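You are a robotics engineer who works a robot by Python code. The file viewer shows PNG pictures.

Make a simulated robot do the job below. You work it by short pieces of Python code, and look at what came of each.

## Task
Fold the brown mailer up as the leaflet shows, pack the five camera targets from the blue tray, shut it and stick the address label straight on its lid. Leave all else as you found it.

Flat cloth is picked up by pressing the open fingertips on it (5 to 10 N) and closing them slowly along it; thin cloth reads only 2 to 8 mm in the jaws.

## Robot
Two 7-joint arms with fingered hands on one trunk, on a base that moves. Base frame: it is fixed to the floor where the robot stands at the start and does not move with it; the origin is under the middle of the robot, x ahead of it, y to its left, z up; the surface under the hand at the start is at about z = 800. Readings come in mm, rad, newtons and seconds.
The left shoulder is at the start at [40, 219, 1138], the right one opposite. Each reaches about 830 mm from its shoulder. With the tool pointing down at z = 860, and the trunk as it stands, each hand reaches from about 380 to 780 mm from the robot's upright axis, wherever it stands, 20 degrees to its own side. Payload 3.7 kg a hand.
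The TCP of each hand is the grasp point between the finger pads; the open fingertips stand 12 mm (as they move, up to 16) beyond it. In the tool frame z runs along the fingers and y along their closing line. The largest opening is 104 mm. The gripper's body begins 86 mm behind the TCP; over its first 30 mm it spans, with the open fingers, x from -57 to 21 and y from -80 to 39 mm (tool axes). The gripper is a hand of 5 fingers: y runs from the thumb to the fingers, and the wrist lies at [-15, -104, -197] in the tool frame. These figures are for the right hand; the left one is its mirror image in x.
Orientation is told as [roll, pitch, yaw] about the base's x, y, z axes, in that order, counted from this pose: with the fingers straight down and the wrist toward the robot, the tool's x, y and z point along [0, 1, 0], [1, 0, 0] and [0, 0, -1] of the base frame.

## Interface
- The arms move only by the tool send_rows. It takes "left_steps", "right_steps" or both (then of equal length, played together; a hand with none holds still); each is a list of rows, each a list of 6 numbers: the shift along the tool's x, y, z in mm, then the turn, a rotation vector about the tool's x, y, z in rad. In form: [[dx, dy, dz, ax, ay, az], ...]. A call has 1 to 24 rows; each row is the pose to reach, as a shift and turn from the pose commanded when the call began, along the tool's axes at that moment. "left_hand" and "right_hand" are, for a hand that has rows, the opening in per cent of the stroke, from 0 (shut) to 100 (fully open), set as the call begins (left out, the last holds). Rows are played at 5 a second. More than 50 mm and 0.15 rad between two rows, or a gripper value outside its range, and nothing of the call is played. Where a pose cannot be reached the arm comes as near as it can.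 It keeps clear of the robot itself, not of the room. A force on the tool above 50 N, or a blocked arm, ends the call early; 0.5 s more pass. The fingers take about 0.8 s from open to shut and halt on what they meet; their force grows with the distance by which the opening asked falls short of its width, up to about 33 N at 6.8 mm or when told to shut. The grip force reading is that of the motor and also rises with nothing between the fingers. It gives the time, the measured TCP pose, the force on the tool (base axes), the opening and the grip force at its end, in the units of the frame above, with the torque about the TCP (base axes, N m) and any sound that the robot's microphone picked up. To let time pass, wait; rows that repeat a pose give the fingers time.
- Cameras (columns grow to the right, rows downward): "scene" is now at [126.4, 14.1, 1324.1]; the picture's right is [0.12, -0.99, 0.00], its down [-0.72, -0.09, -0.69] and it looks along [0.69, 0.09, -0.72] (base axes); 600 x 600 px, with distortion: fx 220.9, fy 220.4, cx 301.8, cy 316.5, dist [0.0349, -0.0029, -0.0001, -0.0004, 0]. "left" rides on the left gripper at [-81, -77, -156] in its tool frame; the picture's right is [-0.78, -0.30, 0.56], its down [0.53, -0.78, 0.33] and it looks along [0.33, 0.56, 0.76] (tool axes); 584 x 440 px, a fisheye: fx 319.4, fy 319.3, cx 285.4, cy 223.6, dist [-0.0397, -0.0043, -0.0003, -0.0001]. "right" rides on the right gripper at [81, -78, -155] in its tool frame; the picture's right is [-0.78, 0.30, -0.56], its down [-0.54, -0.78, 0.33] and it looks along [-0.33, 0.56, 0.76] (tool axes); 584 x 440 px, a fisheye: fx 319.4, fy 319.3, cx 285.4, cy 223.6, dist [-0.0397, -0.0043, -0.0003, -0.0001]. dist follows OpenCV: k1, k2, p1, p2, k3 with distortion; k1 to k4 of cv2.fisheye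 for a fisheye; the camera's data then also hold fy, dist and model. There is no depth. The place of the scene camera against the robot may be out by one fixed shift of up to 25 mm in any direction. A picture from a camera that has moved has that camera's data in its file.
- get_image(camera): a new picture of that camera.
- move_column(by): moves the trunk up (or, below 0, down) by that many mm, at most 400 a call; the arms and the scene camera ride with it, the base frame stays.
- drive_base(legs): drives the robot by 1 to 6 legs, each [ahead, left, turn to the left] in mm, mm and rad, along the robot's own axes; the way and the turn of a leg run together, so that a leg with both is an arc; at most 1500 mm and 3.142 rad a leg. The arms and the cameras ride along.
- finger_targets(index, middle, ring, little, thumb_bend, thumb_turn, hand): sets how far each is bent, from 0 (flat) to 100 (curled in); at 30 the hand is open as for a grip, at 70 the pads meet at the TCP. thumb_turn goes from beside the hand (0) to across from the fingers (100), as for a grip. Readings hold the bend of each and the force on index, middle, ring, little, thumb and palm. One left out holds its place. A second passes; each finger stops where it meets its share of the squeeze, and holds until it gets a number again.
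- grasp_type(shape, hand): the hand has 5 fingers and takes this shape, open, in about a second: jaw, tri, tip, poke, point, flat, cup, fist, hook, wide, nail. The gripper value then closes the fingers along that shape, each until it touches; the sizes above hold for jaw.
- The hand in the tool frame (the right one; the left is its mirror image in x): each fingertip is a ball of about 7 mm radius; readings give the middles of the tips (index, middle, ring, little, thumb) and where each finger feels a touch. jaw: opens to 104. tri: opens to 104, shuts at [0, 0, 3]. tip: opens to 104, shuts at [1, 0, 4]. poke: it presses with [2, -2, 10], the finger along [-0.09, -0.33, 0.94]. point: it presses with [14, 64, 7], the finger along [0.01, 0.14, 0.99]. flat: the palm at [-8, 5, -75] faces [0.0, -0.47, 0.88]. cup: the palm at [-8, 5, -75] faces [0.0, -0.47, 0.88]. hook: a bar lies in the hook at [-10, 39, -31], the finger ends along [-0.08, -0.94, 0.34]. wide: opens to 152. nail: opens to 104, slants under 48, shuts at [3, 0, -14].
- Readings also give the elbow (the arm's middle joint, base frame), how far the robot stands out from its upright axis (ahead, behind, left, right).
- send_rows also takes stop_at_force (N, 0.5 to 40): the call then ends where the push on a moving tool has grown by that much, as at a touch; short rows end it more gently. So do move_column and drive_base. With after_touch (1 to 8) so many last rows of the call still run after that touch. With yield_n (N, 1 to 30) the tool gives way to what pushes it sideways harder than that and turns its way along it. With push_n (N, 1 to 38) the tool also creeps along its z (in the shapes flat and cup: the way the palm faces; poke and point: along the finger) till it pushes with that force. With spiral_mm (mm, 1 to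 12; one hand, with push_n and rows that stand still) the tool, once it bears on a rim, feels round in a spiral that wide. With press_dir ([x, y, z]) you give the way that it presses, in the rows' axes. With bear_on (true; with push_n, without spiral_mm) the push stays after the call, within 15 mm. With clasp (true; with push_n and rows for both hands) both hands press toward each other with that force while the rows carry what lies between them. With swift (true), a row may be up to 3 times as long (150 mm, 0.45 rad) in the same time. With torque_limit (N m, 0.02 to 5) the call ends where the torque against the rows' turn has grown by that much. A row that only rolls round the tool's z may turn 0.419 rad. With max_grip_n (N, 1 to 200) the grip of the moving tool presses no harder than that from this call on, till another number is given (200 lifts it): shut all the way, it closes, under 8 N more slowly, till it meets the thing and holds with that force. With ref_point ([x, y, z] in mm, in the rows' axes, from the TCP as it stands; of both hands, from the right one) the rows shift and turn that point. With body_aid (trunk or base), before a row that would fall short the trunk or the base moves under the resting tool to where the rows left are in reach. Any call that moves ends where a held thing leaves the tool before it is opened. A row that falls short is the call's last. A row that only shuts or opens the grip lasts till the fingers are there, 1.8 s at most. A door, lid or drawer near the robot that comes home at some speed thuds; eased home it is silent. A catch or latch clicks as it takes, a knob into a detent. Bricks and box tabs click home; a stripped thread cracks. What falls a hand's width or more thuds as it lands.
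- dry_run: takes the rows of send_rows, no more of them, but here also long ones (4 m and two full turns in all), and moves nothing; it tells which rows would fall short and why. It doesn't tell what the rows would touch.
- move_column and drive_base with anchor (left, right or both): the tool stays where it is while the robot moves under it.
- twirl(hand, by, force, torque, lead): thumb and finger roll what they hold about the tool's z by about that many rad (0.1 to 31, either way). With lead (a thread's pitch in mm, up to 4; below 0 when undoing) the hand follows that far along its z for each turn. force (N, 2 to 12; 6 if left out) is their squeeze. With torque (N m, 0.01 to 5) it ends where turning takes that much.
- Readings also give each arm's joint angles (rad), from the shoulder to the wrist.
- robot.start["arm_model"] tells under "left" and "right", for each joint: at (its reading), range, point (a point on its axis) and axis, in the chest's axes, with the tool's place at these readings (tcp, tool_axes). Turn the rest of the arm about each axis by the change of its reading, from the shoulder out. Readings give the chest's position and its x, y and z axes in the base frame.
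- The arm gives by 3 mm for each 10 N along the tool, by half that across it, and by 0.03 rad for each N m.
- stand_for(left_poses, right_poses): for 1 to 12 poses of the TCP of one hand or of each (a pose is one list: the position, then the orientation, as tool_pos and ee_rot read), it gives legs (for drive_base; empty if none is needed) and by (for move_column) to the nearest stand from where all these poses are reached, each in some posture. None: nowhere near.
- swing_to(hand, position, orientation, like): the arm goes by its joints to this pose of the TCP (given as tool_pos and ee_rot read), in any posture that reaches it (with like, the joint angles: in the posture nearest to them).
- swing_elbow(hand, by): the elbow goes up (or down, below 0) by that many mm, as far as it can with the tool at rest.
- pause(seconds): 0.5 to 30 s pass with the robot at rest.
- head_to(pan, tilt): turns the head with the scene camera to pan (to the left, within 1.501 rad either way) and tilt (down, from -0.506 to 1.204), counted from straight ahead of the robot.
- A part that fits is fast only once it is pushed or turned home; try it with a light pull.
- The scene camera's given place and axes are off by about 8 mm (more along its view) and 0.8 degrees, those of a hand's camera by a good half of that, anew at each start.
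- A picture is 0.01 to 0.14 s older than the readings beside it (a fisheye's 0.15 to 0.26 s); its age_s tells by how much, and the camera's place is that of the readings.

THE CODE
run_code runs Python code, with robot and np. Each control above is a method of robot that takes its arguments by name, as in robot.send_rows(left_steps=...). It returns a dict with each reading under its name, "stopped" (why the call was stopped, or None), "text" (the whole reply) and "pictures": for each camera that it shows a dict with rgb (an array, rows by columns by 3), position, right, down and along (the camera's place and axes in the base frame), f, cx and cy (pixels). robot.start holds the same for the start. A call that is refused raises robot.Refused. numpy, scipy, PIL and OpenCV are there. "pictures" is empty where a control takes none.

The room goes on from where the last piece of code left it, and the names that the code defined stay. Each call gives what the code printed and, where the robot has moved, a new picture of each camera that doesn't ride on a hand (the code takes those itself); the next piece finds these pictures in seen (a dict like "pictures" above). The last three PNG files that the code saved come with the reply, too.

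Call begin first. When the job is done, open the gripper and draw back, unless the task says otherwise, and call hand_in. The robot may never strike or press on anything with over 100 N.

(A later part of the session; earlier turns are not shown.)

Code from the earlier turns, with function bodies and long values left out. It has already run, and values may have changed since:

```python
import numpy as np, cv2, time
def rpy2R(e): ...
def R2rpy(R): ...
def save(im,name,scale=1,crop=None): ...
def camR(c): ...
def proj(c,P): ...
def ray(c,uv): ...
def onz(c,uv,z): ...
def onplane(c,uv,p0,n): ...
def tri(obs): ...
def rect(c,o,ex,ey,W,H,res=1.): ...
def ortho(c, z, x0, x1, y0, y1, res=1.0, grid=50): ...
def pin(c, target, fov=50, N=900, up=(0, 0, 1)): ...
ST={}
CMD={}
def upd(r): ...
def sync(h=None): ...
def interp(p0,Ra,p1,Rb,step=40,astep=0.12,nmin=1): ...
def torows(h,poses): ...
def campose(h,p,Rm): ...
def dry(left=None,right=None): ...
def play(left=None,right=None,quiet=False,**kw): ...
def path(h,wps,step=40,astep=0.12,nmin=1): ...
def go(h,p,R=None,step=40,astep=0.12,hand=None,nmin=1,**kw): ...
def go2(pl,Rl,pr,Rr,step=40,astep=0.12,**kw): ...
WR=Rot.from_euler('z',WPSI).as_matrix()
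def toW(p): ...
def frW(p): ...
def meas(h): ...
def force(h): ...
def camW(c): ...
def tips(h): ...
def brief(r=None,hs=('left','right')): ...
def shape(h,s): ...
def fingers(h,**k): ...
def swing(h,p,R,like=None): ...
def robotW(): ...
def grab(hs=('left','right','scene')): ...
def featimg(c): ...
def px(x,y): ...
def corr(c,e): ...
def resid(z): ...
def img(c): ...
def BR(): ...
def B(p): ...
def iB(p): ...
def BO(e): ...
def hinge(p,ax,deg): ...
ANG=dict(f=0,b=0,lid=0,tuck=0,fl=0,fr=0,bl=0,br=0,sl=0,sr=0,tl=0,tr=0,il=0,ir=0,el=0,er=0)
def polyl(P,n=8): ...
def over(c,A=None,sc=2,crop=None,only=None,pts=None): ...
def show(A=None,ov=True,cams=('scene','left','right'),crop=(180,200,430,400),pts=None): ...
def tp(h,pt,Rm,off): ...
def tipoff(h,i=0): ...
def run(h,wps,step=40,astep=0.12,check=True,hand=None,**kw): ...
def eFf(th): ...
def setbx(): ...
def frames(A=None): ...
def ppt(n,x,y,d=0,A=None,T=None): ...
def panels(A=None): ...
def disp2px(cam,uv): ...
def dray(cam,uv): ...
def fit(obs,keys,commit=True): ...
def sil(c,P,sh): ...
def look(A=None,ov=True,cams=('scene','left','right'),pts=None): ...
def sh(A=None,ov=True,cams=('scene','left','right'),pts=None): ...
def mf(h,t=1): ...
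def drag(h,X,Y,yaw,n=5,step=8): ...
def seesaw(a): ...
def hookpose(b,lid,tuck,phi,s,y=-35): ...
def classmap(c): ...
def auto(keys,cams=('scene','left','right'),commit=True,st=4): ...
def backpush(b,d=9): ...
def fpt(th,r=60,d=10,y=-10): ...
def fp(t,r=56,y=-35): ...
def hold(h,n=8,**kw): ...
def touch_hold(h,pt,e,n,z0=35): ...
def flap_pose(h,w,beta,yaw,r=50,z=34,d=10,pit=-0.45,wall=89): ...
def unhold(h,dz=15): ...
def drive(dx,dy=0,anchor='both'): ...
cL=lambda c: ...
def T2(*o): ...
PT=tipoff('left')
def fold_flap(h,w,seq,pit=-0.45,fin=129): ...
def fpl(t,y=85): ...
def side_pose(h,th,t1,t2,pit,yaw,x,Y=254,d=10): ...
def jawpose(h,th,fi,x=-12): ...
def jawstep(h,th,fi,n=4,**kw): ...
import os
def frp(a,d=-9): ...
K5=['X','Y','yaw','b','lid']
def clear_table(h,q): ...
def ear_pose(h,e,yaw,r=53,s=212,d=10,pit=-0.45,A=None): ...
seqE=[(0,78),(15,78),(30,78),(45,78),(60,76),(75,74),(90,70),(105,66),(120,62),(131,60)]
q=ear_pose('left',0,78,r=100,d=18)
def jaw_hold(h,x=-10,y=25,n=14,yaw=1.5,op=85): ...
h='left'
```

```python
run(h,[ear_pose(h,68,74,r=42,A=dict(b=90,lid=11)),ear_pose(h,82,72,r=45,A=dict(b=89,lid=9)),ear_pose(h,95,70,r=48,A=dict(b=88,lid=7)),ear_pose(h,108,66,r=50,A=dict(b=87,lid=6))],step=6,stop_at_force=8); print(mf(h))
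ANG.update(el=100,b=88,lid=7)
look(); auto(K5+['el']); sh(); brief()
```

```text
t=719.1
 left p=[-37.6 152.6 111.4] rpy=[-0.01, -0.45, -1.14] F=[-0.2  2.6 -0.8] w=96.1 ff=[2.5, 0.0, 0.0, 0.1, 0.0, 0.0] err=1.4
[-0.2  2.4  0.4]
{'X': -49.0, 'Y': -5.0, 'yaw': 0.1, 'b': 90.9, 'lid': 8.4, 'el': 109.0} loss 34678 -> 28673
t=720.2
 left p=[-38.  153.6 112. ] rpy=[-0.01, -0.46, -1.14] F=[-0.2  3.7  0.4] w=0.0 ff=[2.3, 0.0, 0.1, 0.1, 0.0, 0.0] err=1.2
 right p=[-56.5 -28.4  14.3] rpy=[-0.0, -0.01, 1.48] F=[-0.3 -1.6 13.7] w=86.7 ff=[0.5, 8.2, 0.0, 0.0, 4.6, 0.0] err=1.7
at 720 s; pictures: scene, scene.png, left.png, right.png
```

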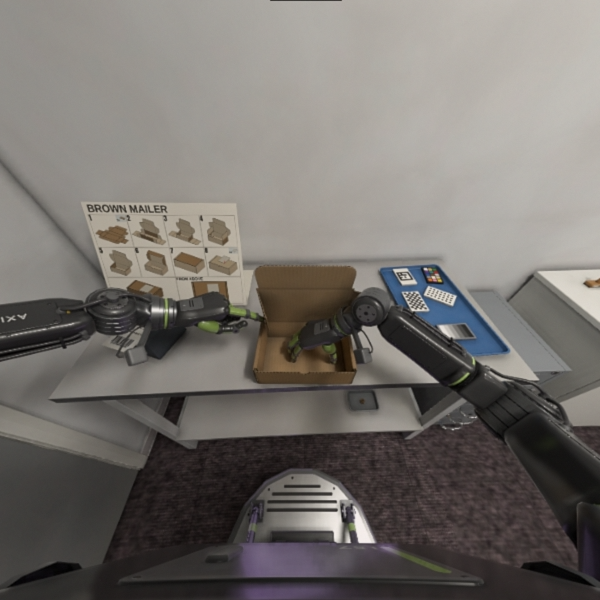

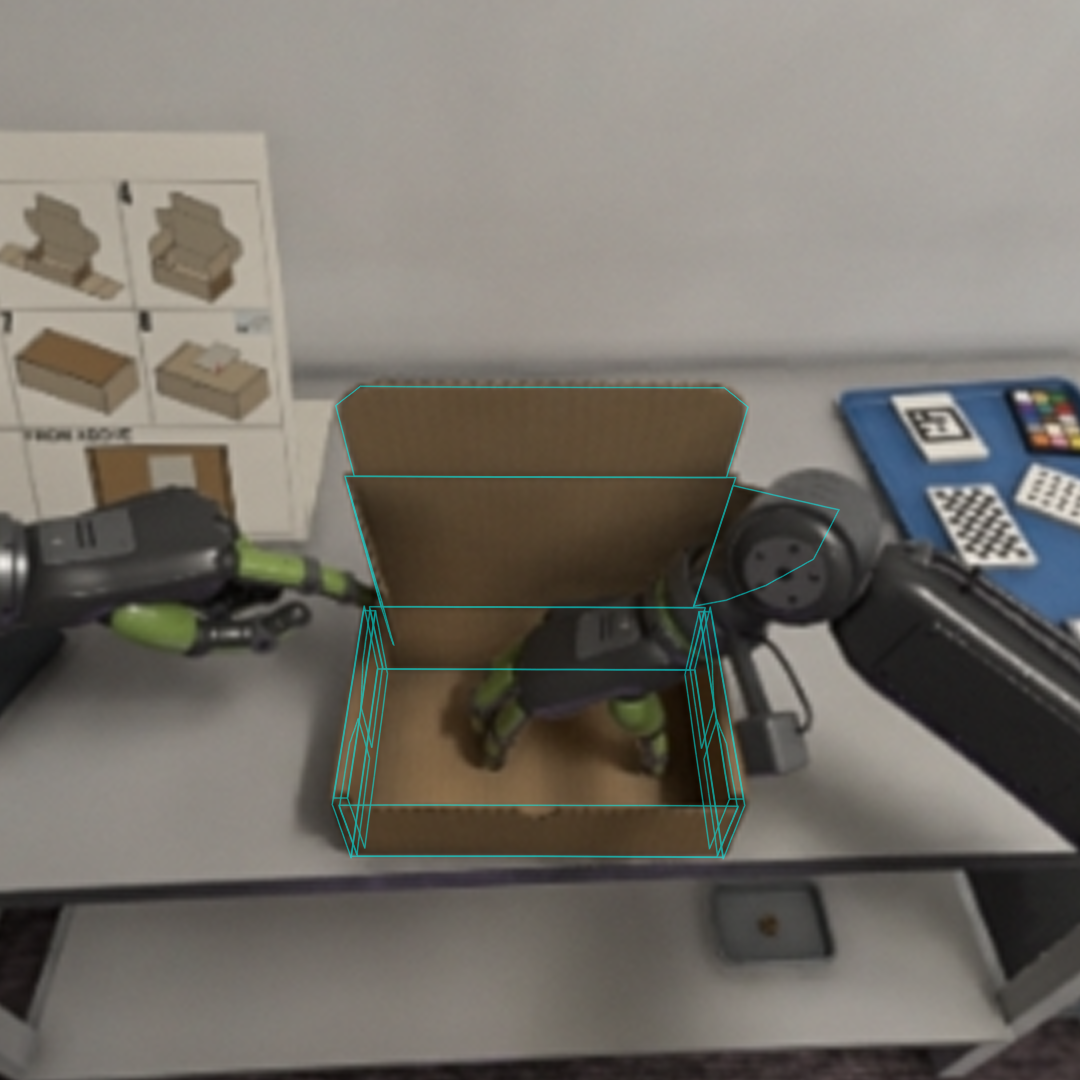

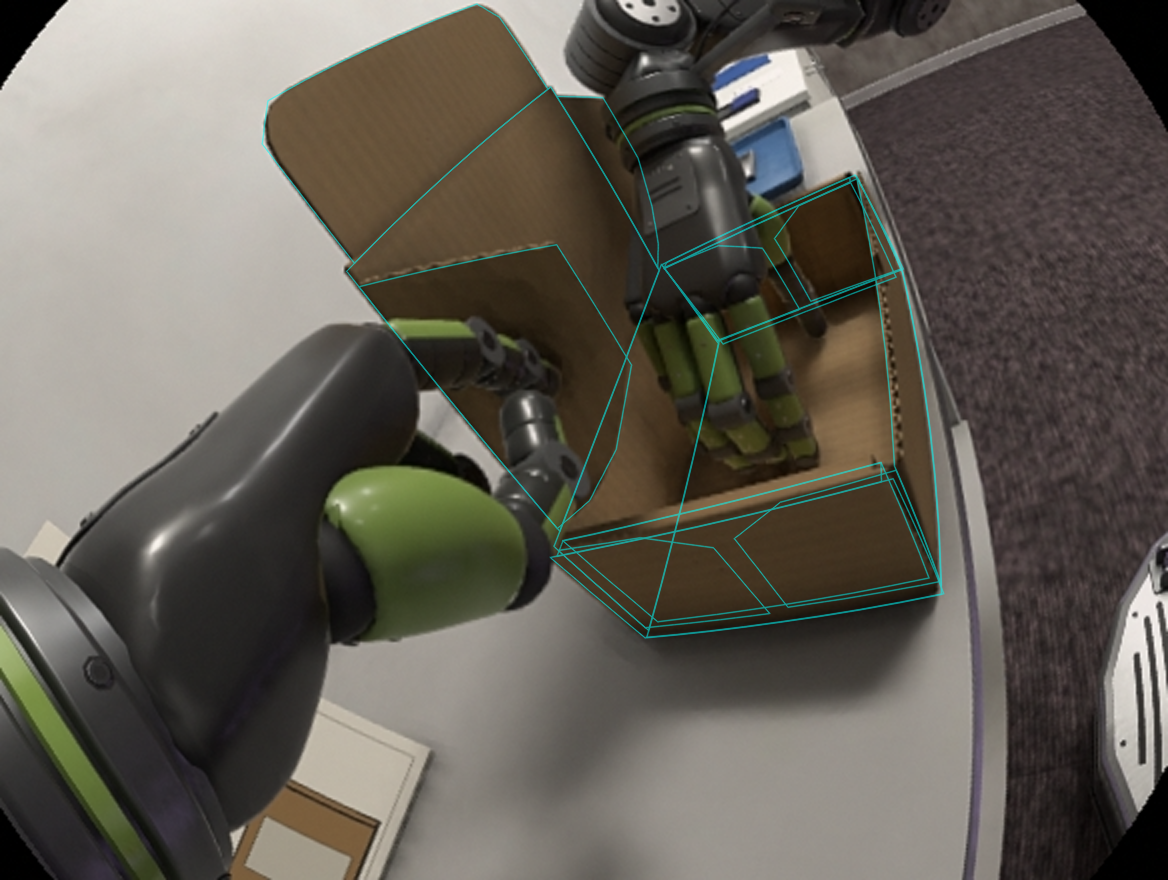

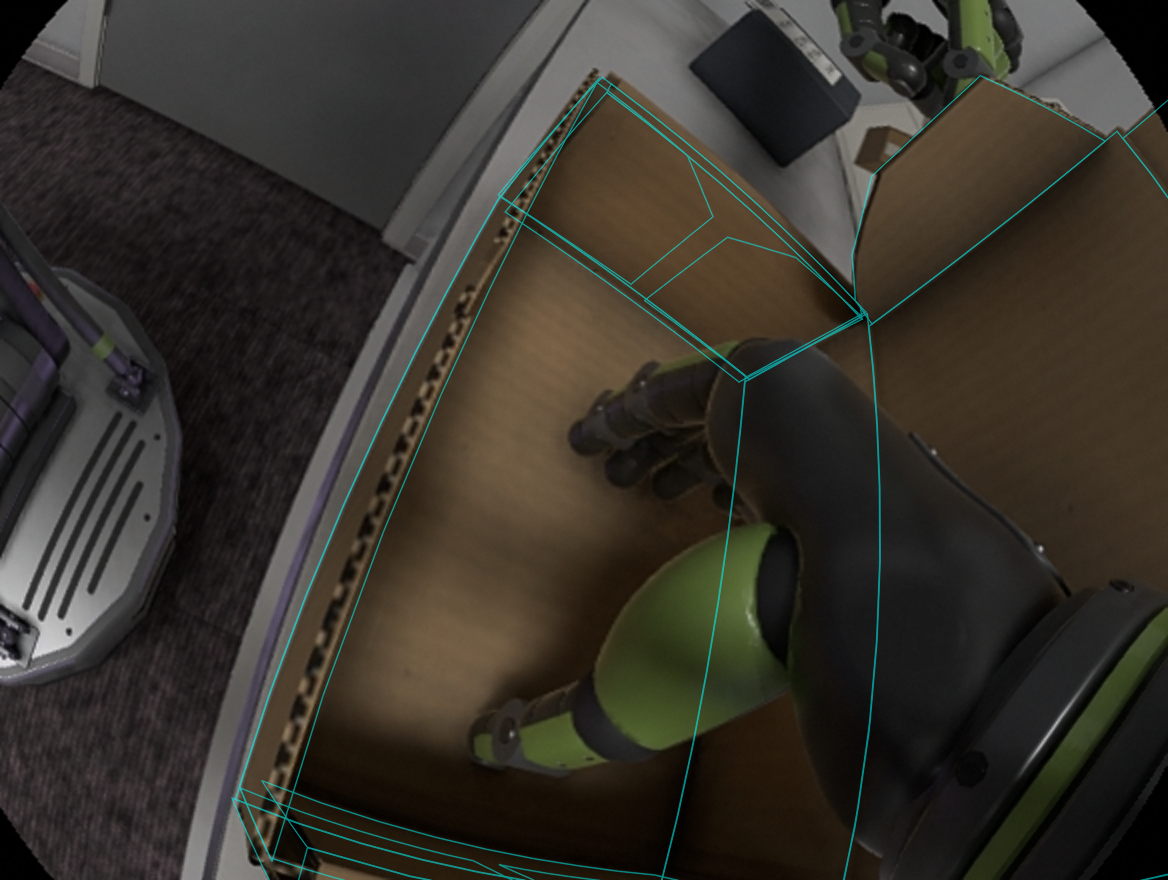

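```python
A_=dict(b=88.5,lid=6)
run(h,[ear_pose(h,120,62,r=48,A=A_),ear_pose(h,132,60,r=48,A=A_)],step=5,stop_at_force=8); print(mf(h))
ANG.update(el=130)
look(); auto(K5+['el']); sh(cams=('right',)); os.rename('right.png','max.png')
run(h,[ear_pose(h,e,y,r=48,A=A_) for e,y in ((118,62),(105,66),(90,70),(70,74))],step=8,quiet=True)
ANG.update(el=95)
look(); auto(K5+['el']); sh(cams=('scene','right')); os.utime('max.png')
```

```text
t=722.0
 left p=[-40.2 132.  110.6] rpy=[-0.0, -0.45, -1.04] F=[-1.9  3.1  1. ] w=96.1 ff=[2.8, 0.0, 0.1, 0.1, 0.0, 0.0] err=1.5
[-1.   2.5  0.1]
{'X': -49.0, 'Y': -6.0, 'yaw': 0.1, 'b': 92.3, 'lid': 2.0, 'el': 137.0} loss 33484 -> 28646
{'X': -49.0, 'Y': -3.5, 'yaw': -0.3, 'b': 94.3, 'lid': -0.8, 'el': 95.0} loss 30182 -> 29685
at 725 s; pictures: scene, scene.png, max.png, right.png
```

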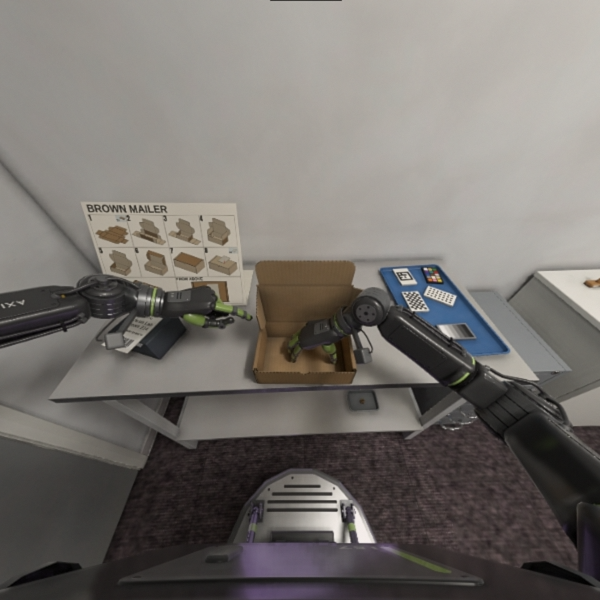

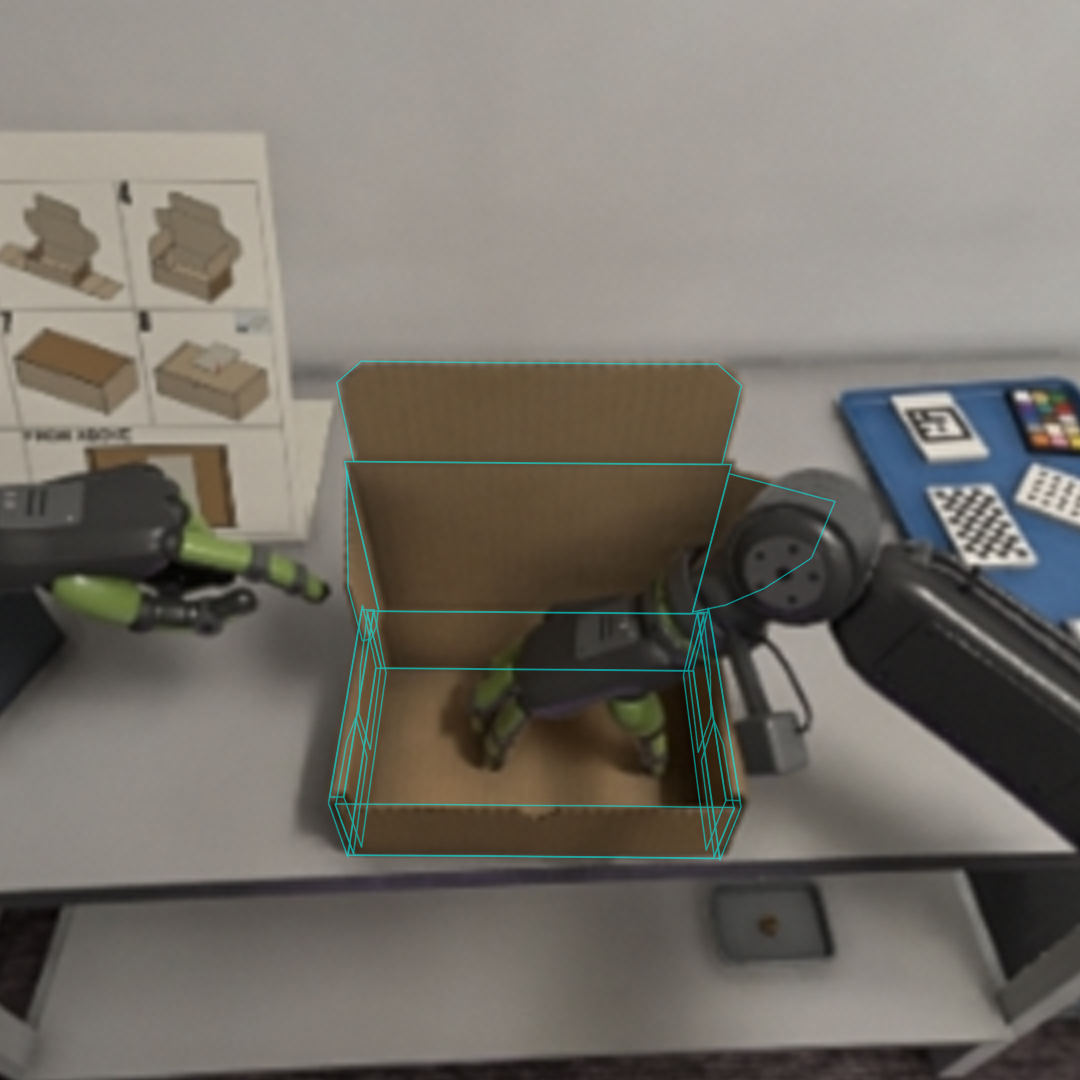

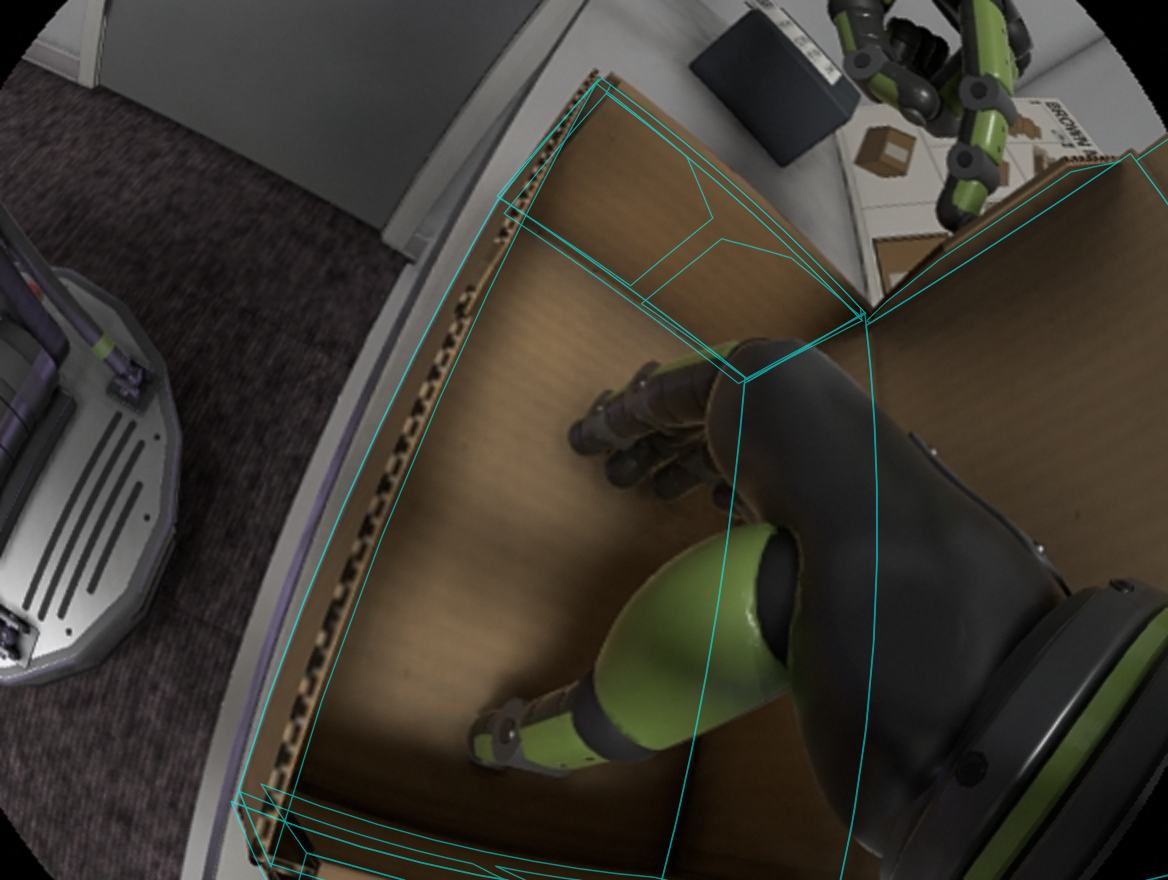

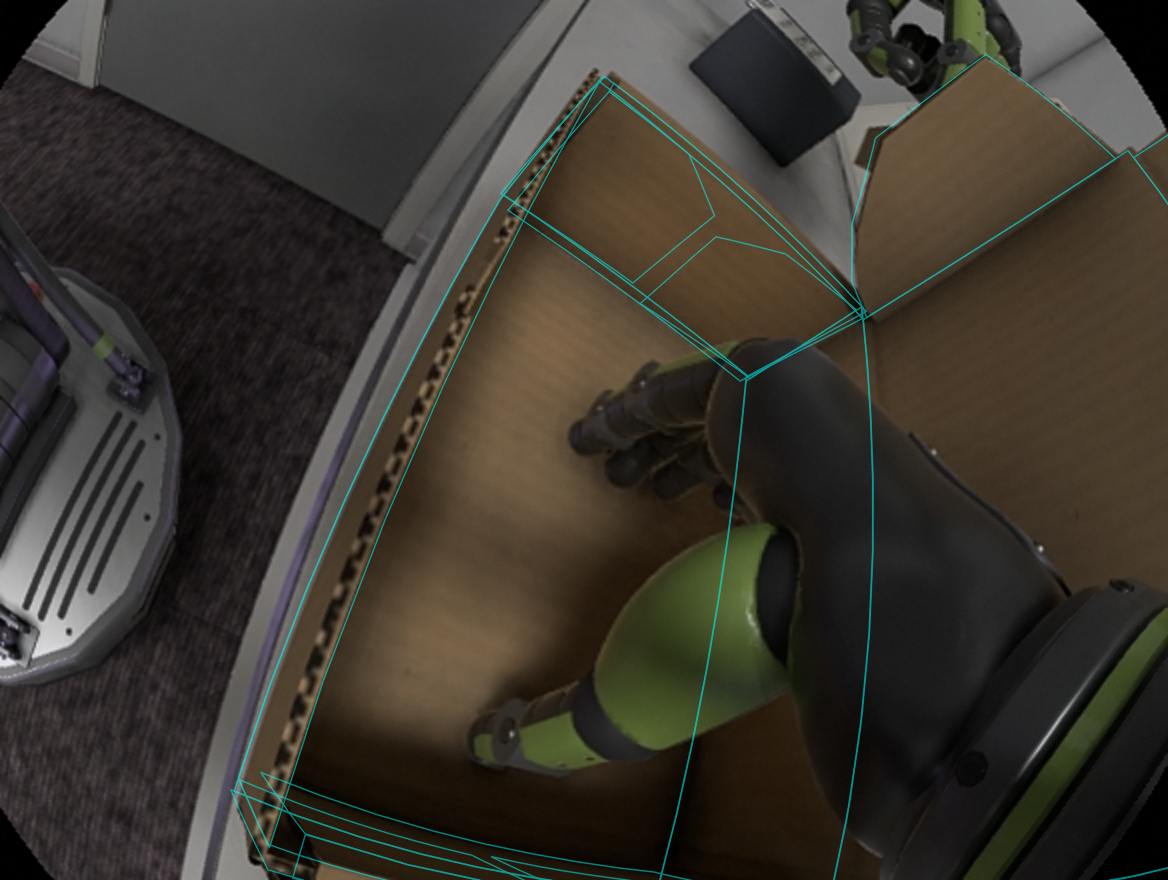

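```python
ANG.update(X=-48,Y=-3.5,yaw=-0.2,b=90,lid=4,el=95,tuck=0); setbx()
h='left'
GV=[-8,53,-38]
def edge(L,phi,y): return ppt('tuck',353,y,0,dict(b=89,lid=L-89,tuck=phi))
def gpose(L,phi,pit,y=58,yaw=-0.15,dz=0,dx=0):
    return tp('left',edge(L,phi,y)+[dx,0,dz],BO([0,-np.radians(pit),yaw]),GV)
seqT=[(94,0,66),(90,15,72),(86,30,72),(83,45,72),(80,60,72),(78,75,72),(76,90,74),(75,100,78)]
P_=[gpose(94,0,60,dz=30,dx=-90),gpose(94,0,62,dz=25)]+[gpose(*s) for s in seqT]
for s,q in zip([None,None]+seqT,P_):
    print(s,'E',iB(q[0]+q[1]@(np.array(GV)*[-1,1,1])).round(0),'thumb',iB(q[0]+q[1]@[0,-60,2]).round(0),'tip',iB(q[0]+q[1]@[11,59,4]).round(0),'cam',iB(campose('left',*q)[0]).round(0),'wrist',iB(q[0]+q[1]@[15,-104,-197]).round(0), '' if s is None else iB(ppt('lid',286,0,0,dict(b=89,lid=s[0]-89))).round(0))
print('right cam',iB(campose('right',*meas('right'))[0]).round(0))
print(dry(left=[(B([-60,220,230]),BO([0,-0.7,-0.8]))]+P_))
```

```text
None E [-31.  58. 312.] thumb [-54.  53. 195.] tip [  8.  55. 297.] cam [-210.   -5.  258.] wrist [-244.   97.  256.] 
None E [ 59.  58. 307.] thumb [ 40.  53. 189.] tip [ 99.  55. 293.] cam [-118.   -5.  247.] wrist [-152.   97.  244.] 
(94, 0, 66) E [ 59.  58. 282.] thumb [ 48.  51. 163.] tip [100.  55. 271.] cam [-113.   -6.  211.] wrist [-147.   96.  204.] [ 64.  -0. 216.]
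(90, 15, 72) E [ 56.  58. 281.] thumb [ 58.  50. 161.] tip [ 98.  55. 273.] cam [-108.   -7.  193.] wrist [-140.   95.  181.] [ 73.  -0. 216.]
(86, 30, 72) E [ 54.  58. 276.] thumb [ 56.  50. 156.] tip [ 95.  55. 269.] cam [-110.   -7.  188.] wrist [-143.   95.  176.] [ 83.  -0. 216.]
(83, 45, 72) E [ 49.  58. 268.] thumb [ 51.  50. 148.] tip [ 91.  55. 260.] cam [-115.   -7.  180.] wrist [-147.   95.  168.] [ 90.  -0. 215.]
(80, 60, 72) E [ 46.  58. 257.] thumb [ 48.  50. 137.] tip [ 88.  55. 250.] cam [-117.   -7.  169.] wrist [-150.   95.  157.] [ 98.  -0. 214.]
(78, 75, 72) E [ 43.  58. 243.] thumb [ 45.  50. 124.] tip [ 84.  55. 236.] cam [-121.   -7.  156.] wrist [-154.   95.  143.] [102.  -0. 213.]
(76, 90, 74) E [ 42.  58. 228.] thumb [ 48.  49. 108.] tip [ 84.  55. 222.] cam [-118.   -8.  135.] wrist [-151.   94.  121.] [107.  -0. 212.]
(75, 100, 78) E [ 43.  58. 217.] thumb [57. 48. 98.] tip [ 85.  55. 214.] cam [-111.   -9.  114.] wrist [-142.   93.   97.] [110.  -0. 211.]
right cam [-96. -97. 169.]
left hand would fall short: row 2, 3, 4, 5, 6, 7, 8, 9, 10, 11 (row 2: joint 4 at its end (1 is at the shoulder); short by 161.0 mm and 0.681 rad; another posture of the arm reaches the last pose; with body_aid the robot looks for a place from which the rows are in reach)
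left fingertips at the last pose, as now bent (base frame): [[649.0, -98.0, 1017.0], [599.0, -43.0, 961.0], [600.0, -27.0, 959.0], [602.0, -15.0, 961.0], [618.0, -86.0, 992.0]]
at 725 s; pictures: scene
```

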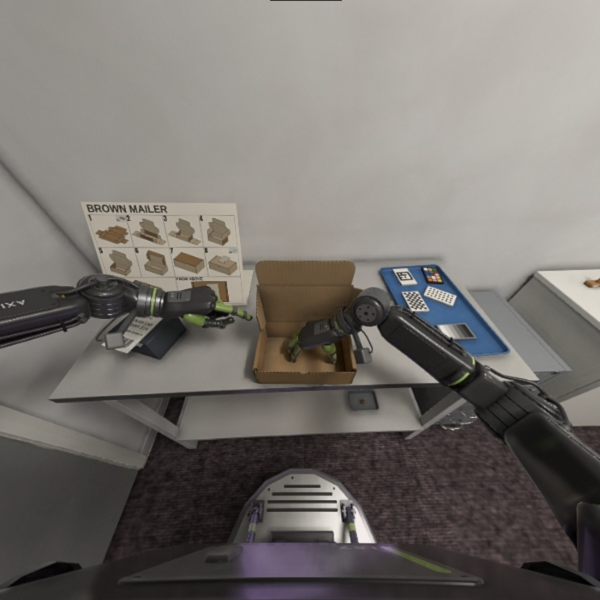

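```python
def basepose(q): return [float(x) for x in np.r_[frW(q[0]),R2rpy(WR@q[1])]]
seqT=[(94,0,66),(90,15,76),(86,30,75),(83,45,73),(80,60,72),(78,75,72),(76,90,74),(75,100,77)]
P_=[gpose(94,0,60,dz=30,dx=-70),gpose(94,0,62,dz=25)]+[gpose(*s) for s in seqT]
r=robot.stand_for(left_poses=[basepose(q) for q in P_],right_poses=[basepose(meas('right'))]); print(r['text'])
print(ST['left_joint angles'],ST['right_joint angles'], toW(ST['chest position']))
am=robot.start['arm_model']['left']; print(am if not isinstance(am,dict) else {k:(v if k!='joints' else [(j['range']) for j in v]) for k,v in am.items()})
```

```text
legs: [[0.0, 75.0, 0.0]]
by: 0.0
[1.648, 1.159, -1.984, 1.777, -0.377, 0.63, 1.627] [0.744, 0.492, -0.887, 1.78, 1.227, -1.297, -0.55] [-478.5    0.8  339.5]
{'at': [1.11265, 1.20183, -0.7093, 2.32146, 1.18787, -1.6434, 0.94475], 'range': [[-1.15192, 2.96706], [-0.40143, 2.56563], [-2.56563, 2.56563], [0.03491, 2.51327], [-2.86234, 2.86234], [-2.00713, 2.00713], [-3.00197, 3.00197]], 'point': [[38.1, 149.8, 0.8], [38.1, 218.3, 0.8], [68.9, 307.0, -14.2], [158.4, 509.5, -41.1], [214.7, 444.1, 0.6], [298.9, 283.2, 82.3], [332.0, 283.2, 38.4]], 'axis': [[0.0, -1.0, -0.0008], [0.4408, -0.0007, 0.8976], [-0.3238, -0.9328, 0.1583], [0.3482, -0.273, -0.8968], [-0.4224, 0.8083, -0.4101], [-0.6462, -0.5858, -0.4891], [-0.6033, -0.0005, 0.7975]], 'slides': [False, False, False, False, False, False, False], 'tcp': [403.7, 268.3, -114.8], 'tool_axes': [[-0.0002, 1.0, 0.0004], [1.0, 0.0002, 0.0018], [0.0018, 0.0004, -1.0]]}
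at 725 s; pictures: scene
```

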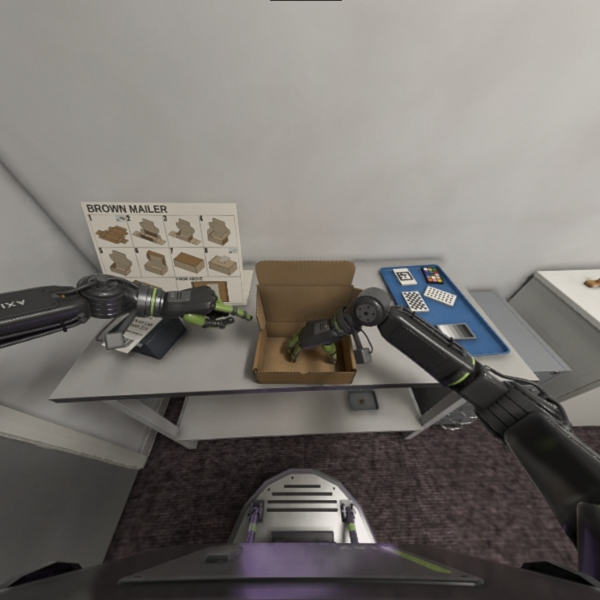

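```python
run('left',[(B([-40,230,220]),BO([0,-0.6,-1.0]))],step=30,quiet=True)
unhold('right',14)
drive(-120)
shape('left','jaw'); sync('left')
P_=[gpose(94,0,60,dz=30,dx=-60),gpose(94,0,62,dz=25)]+[gpose(*s) for s in seqT]
print(dry(left=[(B([-50,170,270]),BO([0,-0.9,-0.5]))]+P_))
print(iB(meas('right')[0]))
```

```text
None [-599.3    0.6   -0. ]
every row is in reach
left fingertips at the last pose, as now bent (base frame): [[652.0, -92.0, 1013.0], [661.0, -76.0, 1012.0], [666.0, -59.0, 1012.0], [658.0, -37.0, 1010.0], [631.0, -73.0, 899.0]]
[ -9.3 -26.4  19.4]
at 731 s; pictures: scene
```

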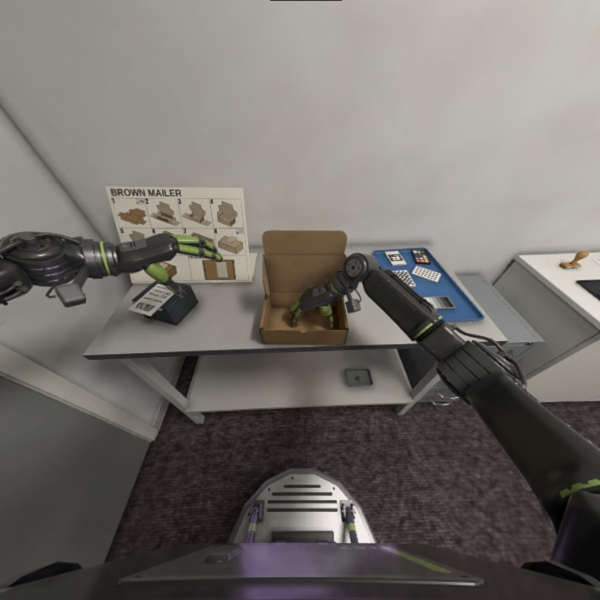

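```python
CROP=(170,150,440,430)
go('right',CMD['right'][0]-[0,0,12],step=4,stop_at_force=3,quiet=True); hold('right',14)
run('left',[(B([-50,170,270]),BO([0,-0.9,-0.5])),P_[0]],step=30,hand=100,quiet=True)
run('left',[P_[1]],step=15,stop_at_force=4)
look(); auto(K5+['el']); sh(); brief()
```

```text
STOPPED: stopped in row 3 (right hand): the force on the tool changed by as much as was asked; the commanded pose now lies on the row's line, as far along as the tool got
t=734.2
 right p=[-56.6 -30.4  13.6] rpy=[-0.01, -0.02, 1.48] F=[-2.9 -2.  14. ] w=86.8 ff=[0.1, 9.3, 0.0, 0.0, 4.6, 0.1] err=0.0
t=740.5
 left p=[ 18.8  46.  242.8] rpy=[0.01, -1.08, -0.16] F=[-0.1  0.1  0.8] w=100.9 ff=[0.0, 0.0, 0.0, 0.1, 0.1, 0.0] err=1.1
{'X': -48.0, 'Y': -5.0, 'yaw': -0.6, 'b': 87.7, 'lid': 8.9, 'el': 87.5} loss 31431 -> 30255
t=740.5
 left p=[ 18.8  46.  242.8] rpy=[0.01, -1.08, -0.16] F=[-0.1  0.1  0.8] w=100.9 ff=[0.0, 0.0, 0.0, 0.1, 0.1, 0.0] err=1.1
 right p=[-55.5 -29.9  14.3] rpy=[-0.01, -0.02, 1.48] F=[-0.7 -0.1 14.6] w=88.5 ff=[0.0, 10.0, 0.1, 0.0, 4.7, 0.1] err=1.3
at 741 s; pictures: scene, scene.png, left.png, right.png
```

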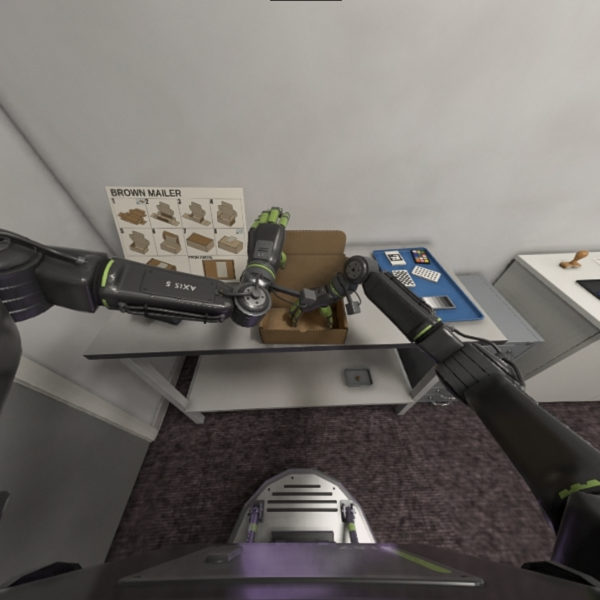

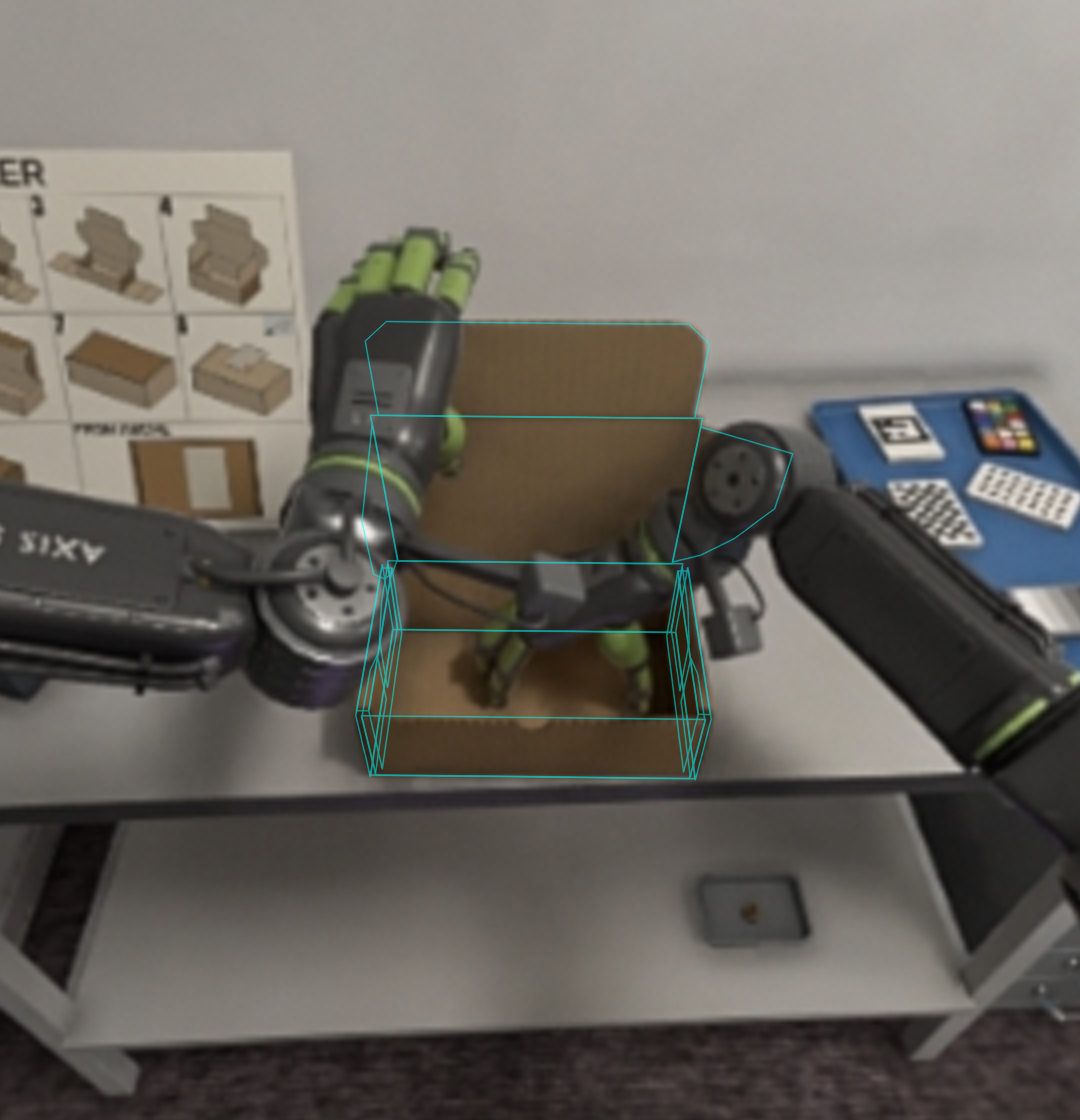

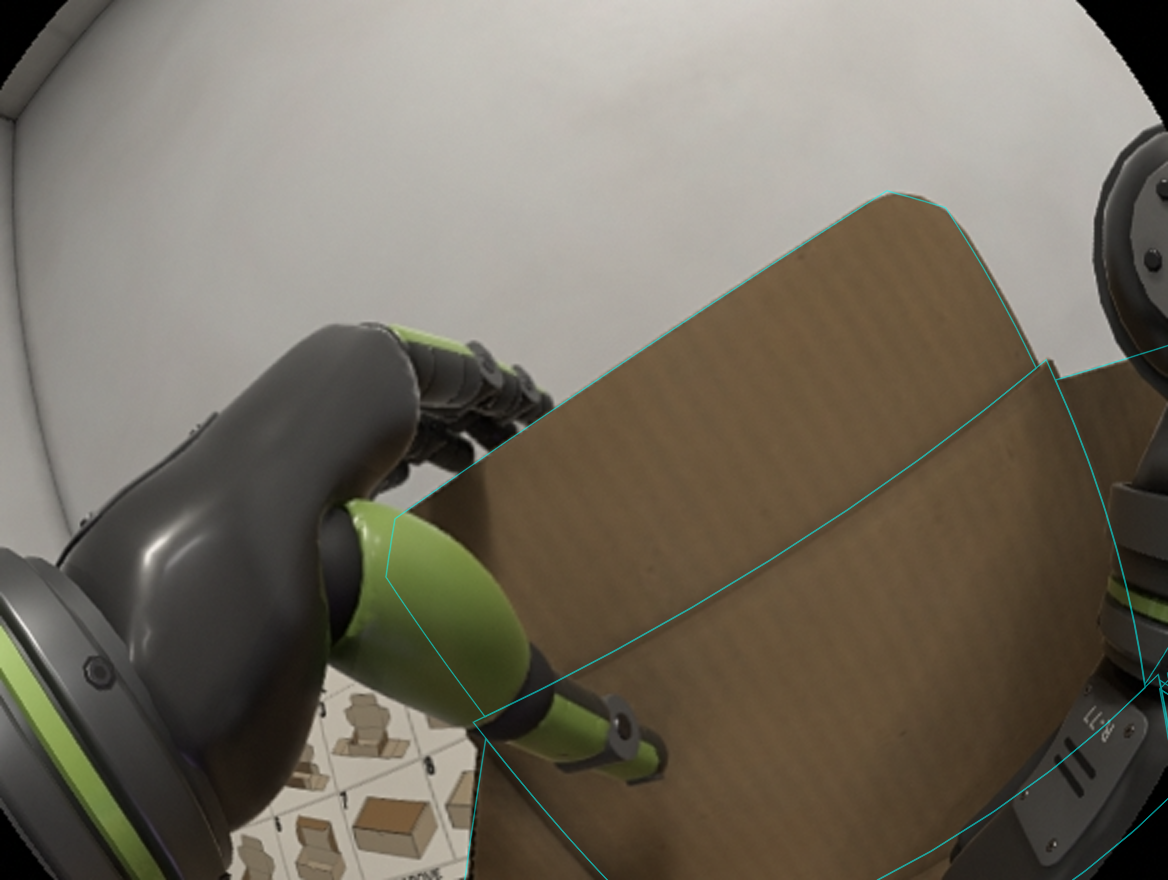

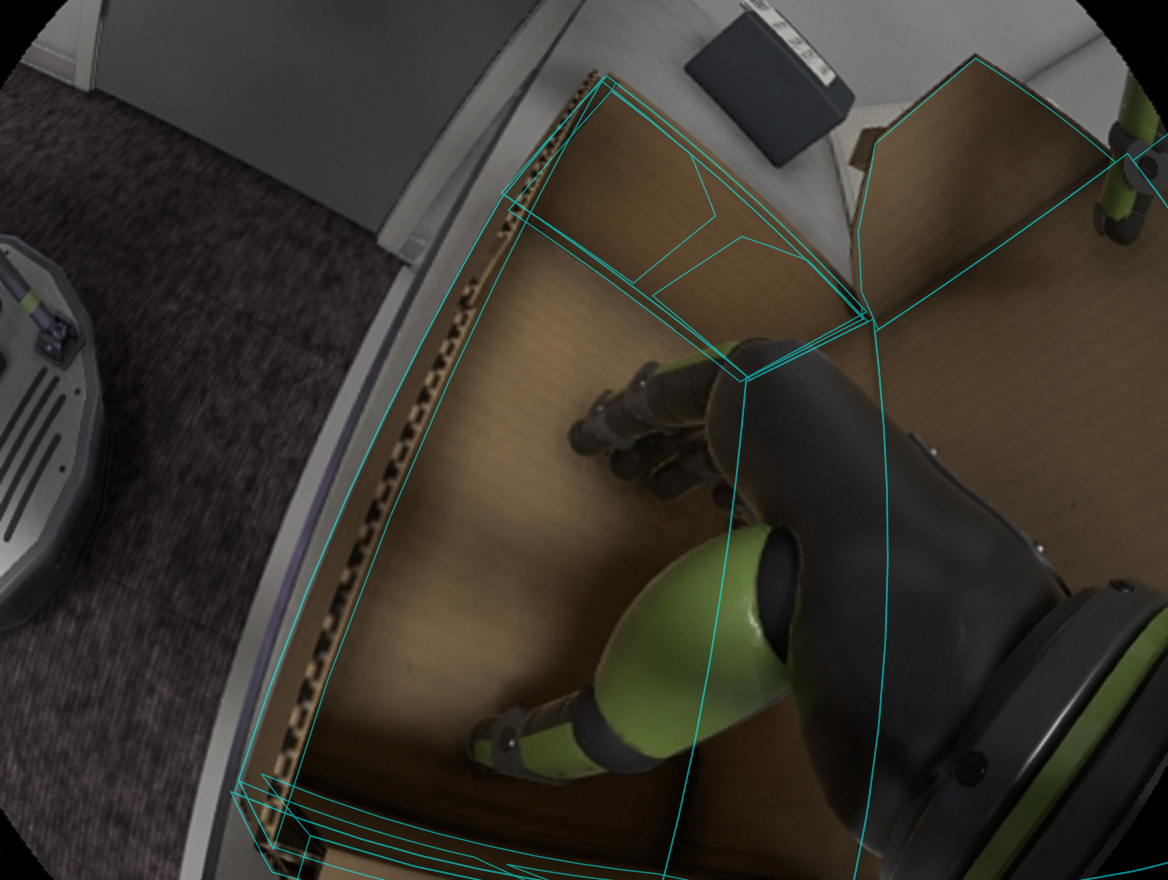

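```python
ANG.update(el=92)
run('left',[gpose(95,0,66,dz=15),gpose(95,0,66,dz=-10)],step=3,stop_at_force=3,check=False)
p,Rm=meas('left'); print('groove',iB(p+Rm@(np.array(GV)*[-1,1,1])),'edge',iB(edge(95,0,58)),ST['left_touch'],ST['left_finger forces'])
look(); auto(['lid','tuck'],commit=False); sh(cams=('left','right'))
```

```text
STOPPED: stopped in row 9 (left hand): the force on the tool changed by as much as was asked; the commanded pose now lies on the row's line, as far along as the tool got
t=742.8
 left p=[ 18.9  43.  228.3] rpy=[-0.01, -1.15, -0.15] F=[-0.3 -0.   3.4] w=101.7 ff=[3.0, 0.1, 0.1, 0.0, 0.0, 0.0] err=0.0
groove [ 54.7  58.8 292.2] edge [ 55.3  58.  282.2] [[-7.7, 39.9, -34.8], None, None, None, None] [3.0, 0.1, 0.1, 0.0, 0.0, 0.0]
{'lid': 10.9, 'tuck': -1.5} loss 31854 -> 30913
at 743 s; pictures: scene, scene.png, left.png, right.png
```

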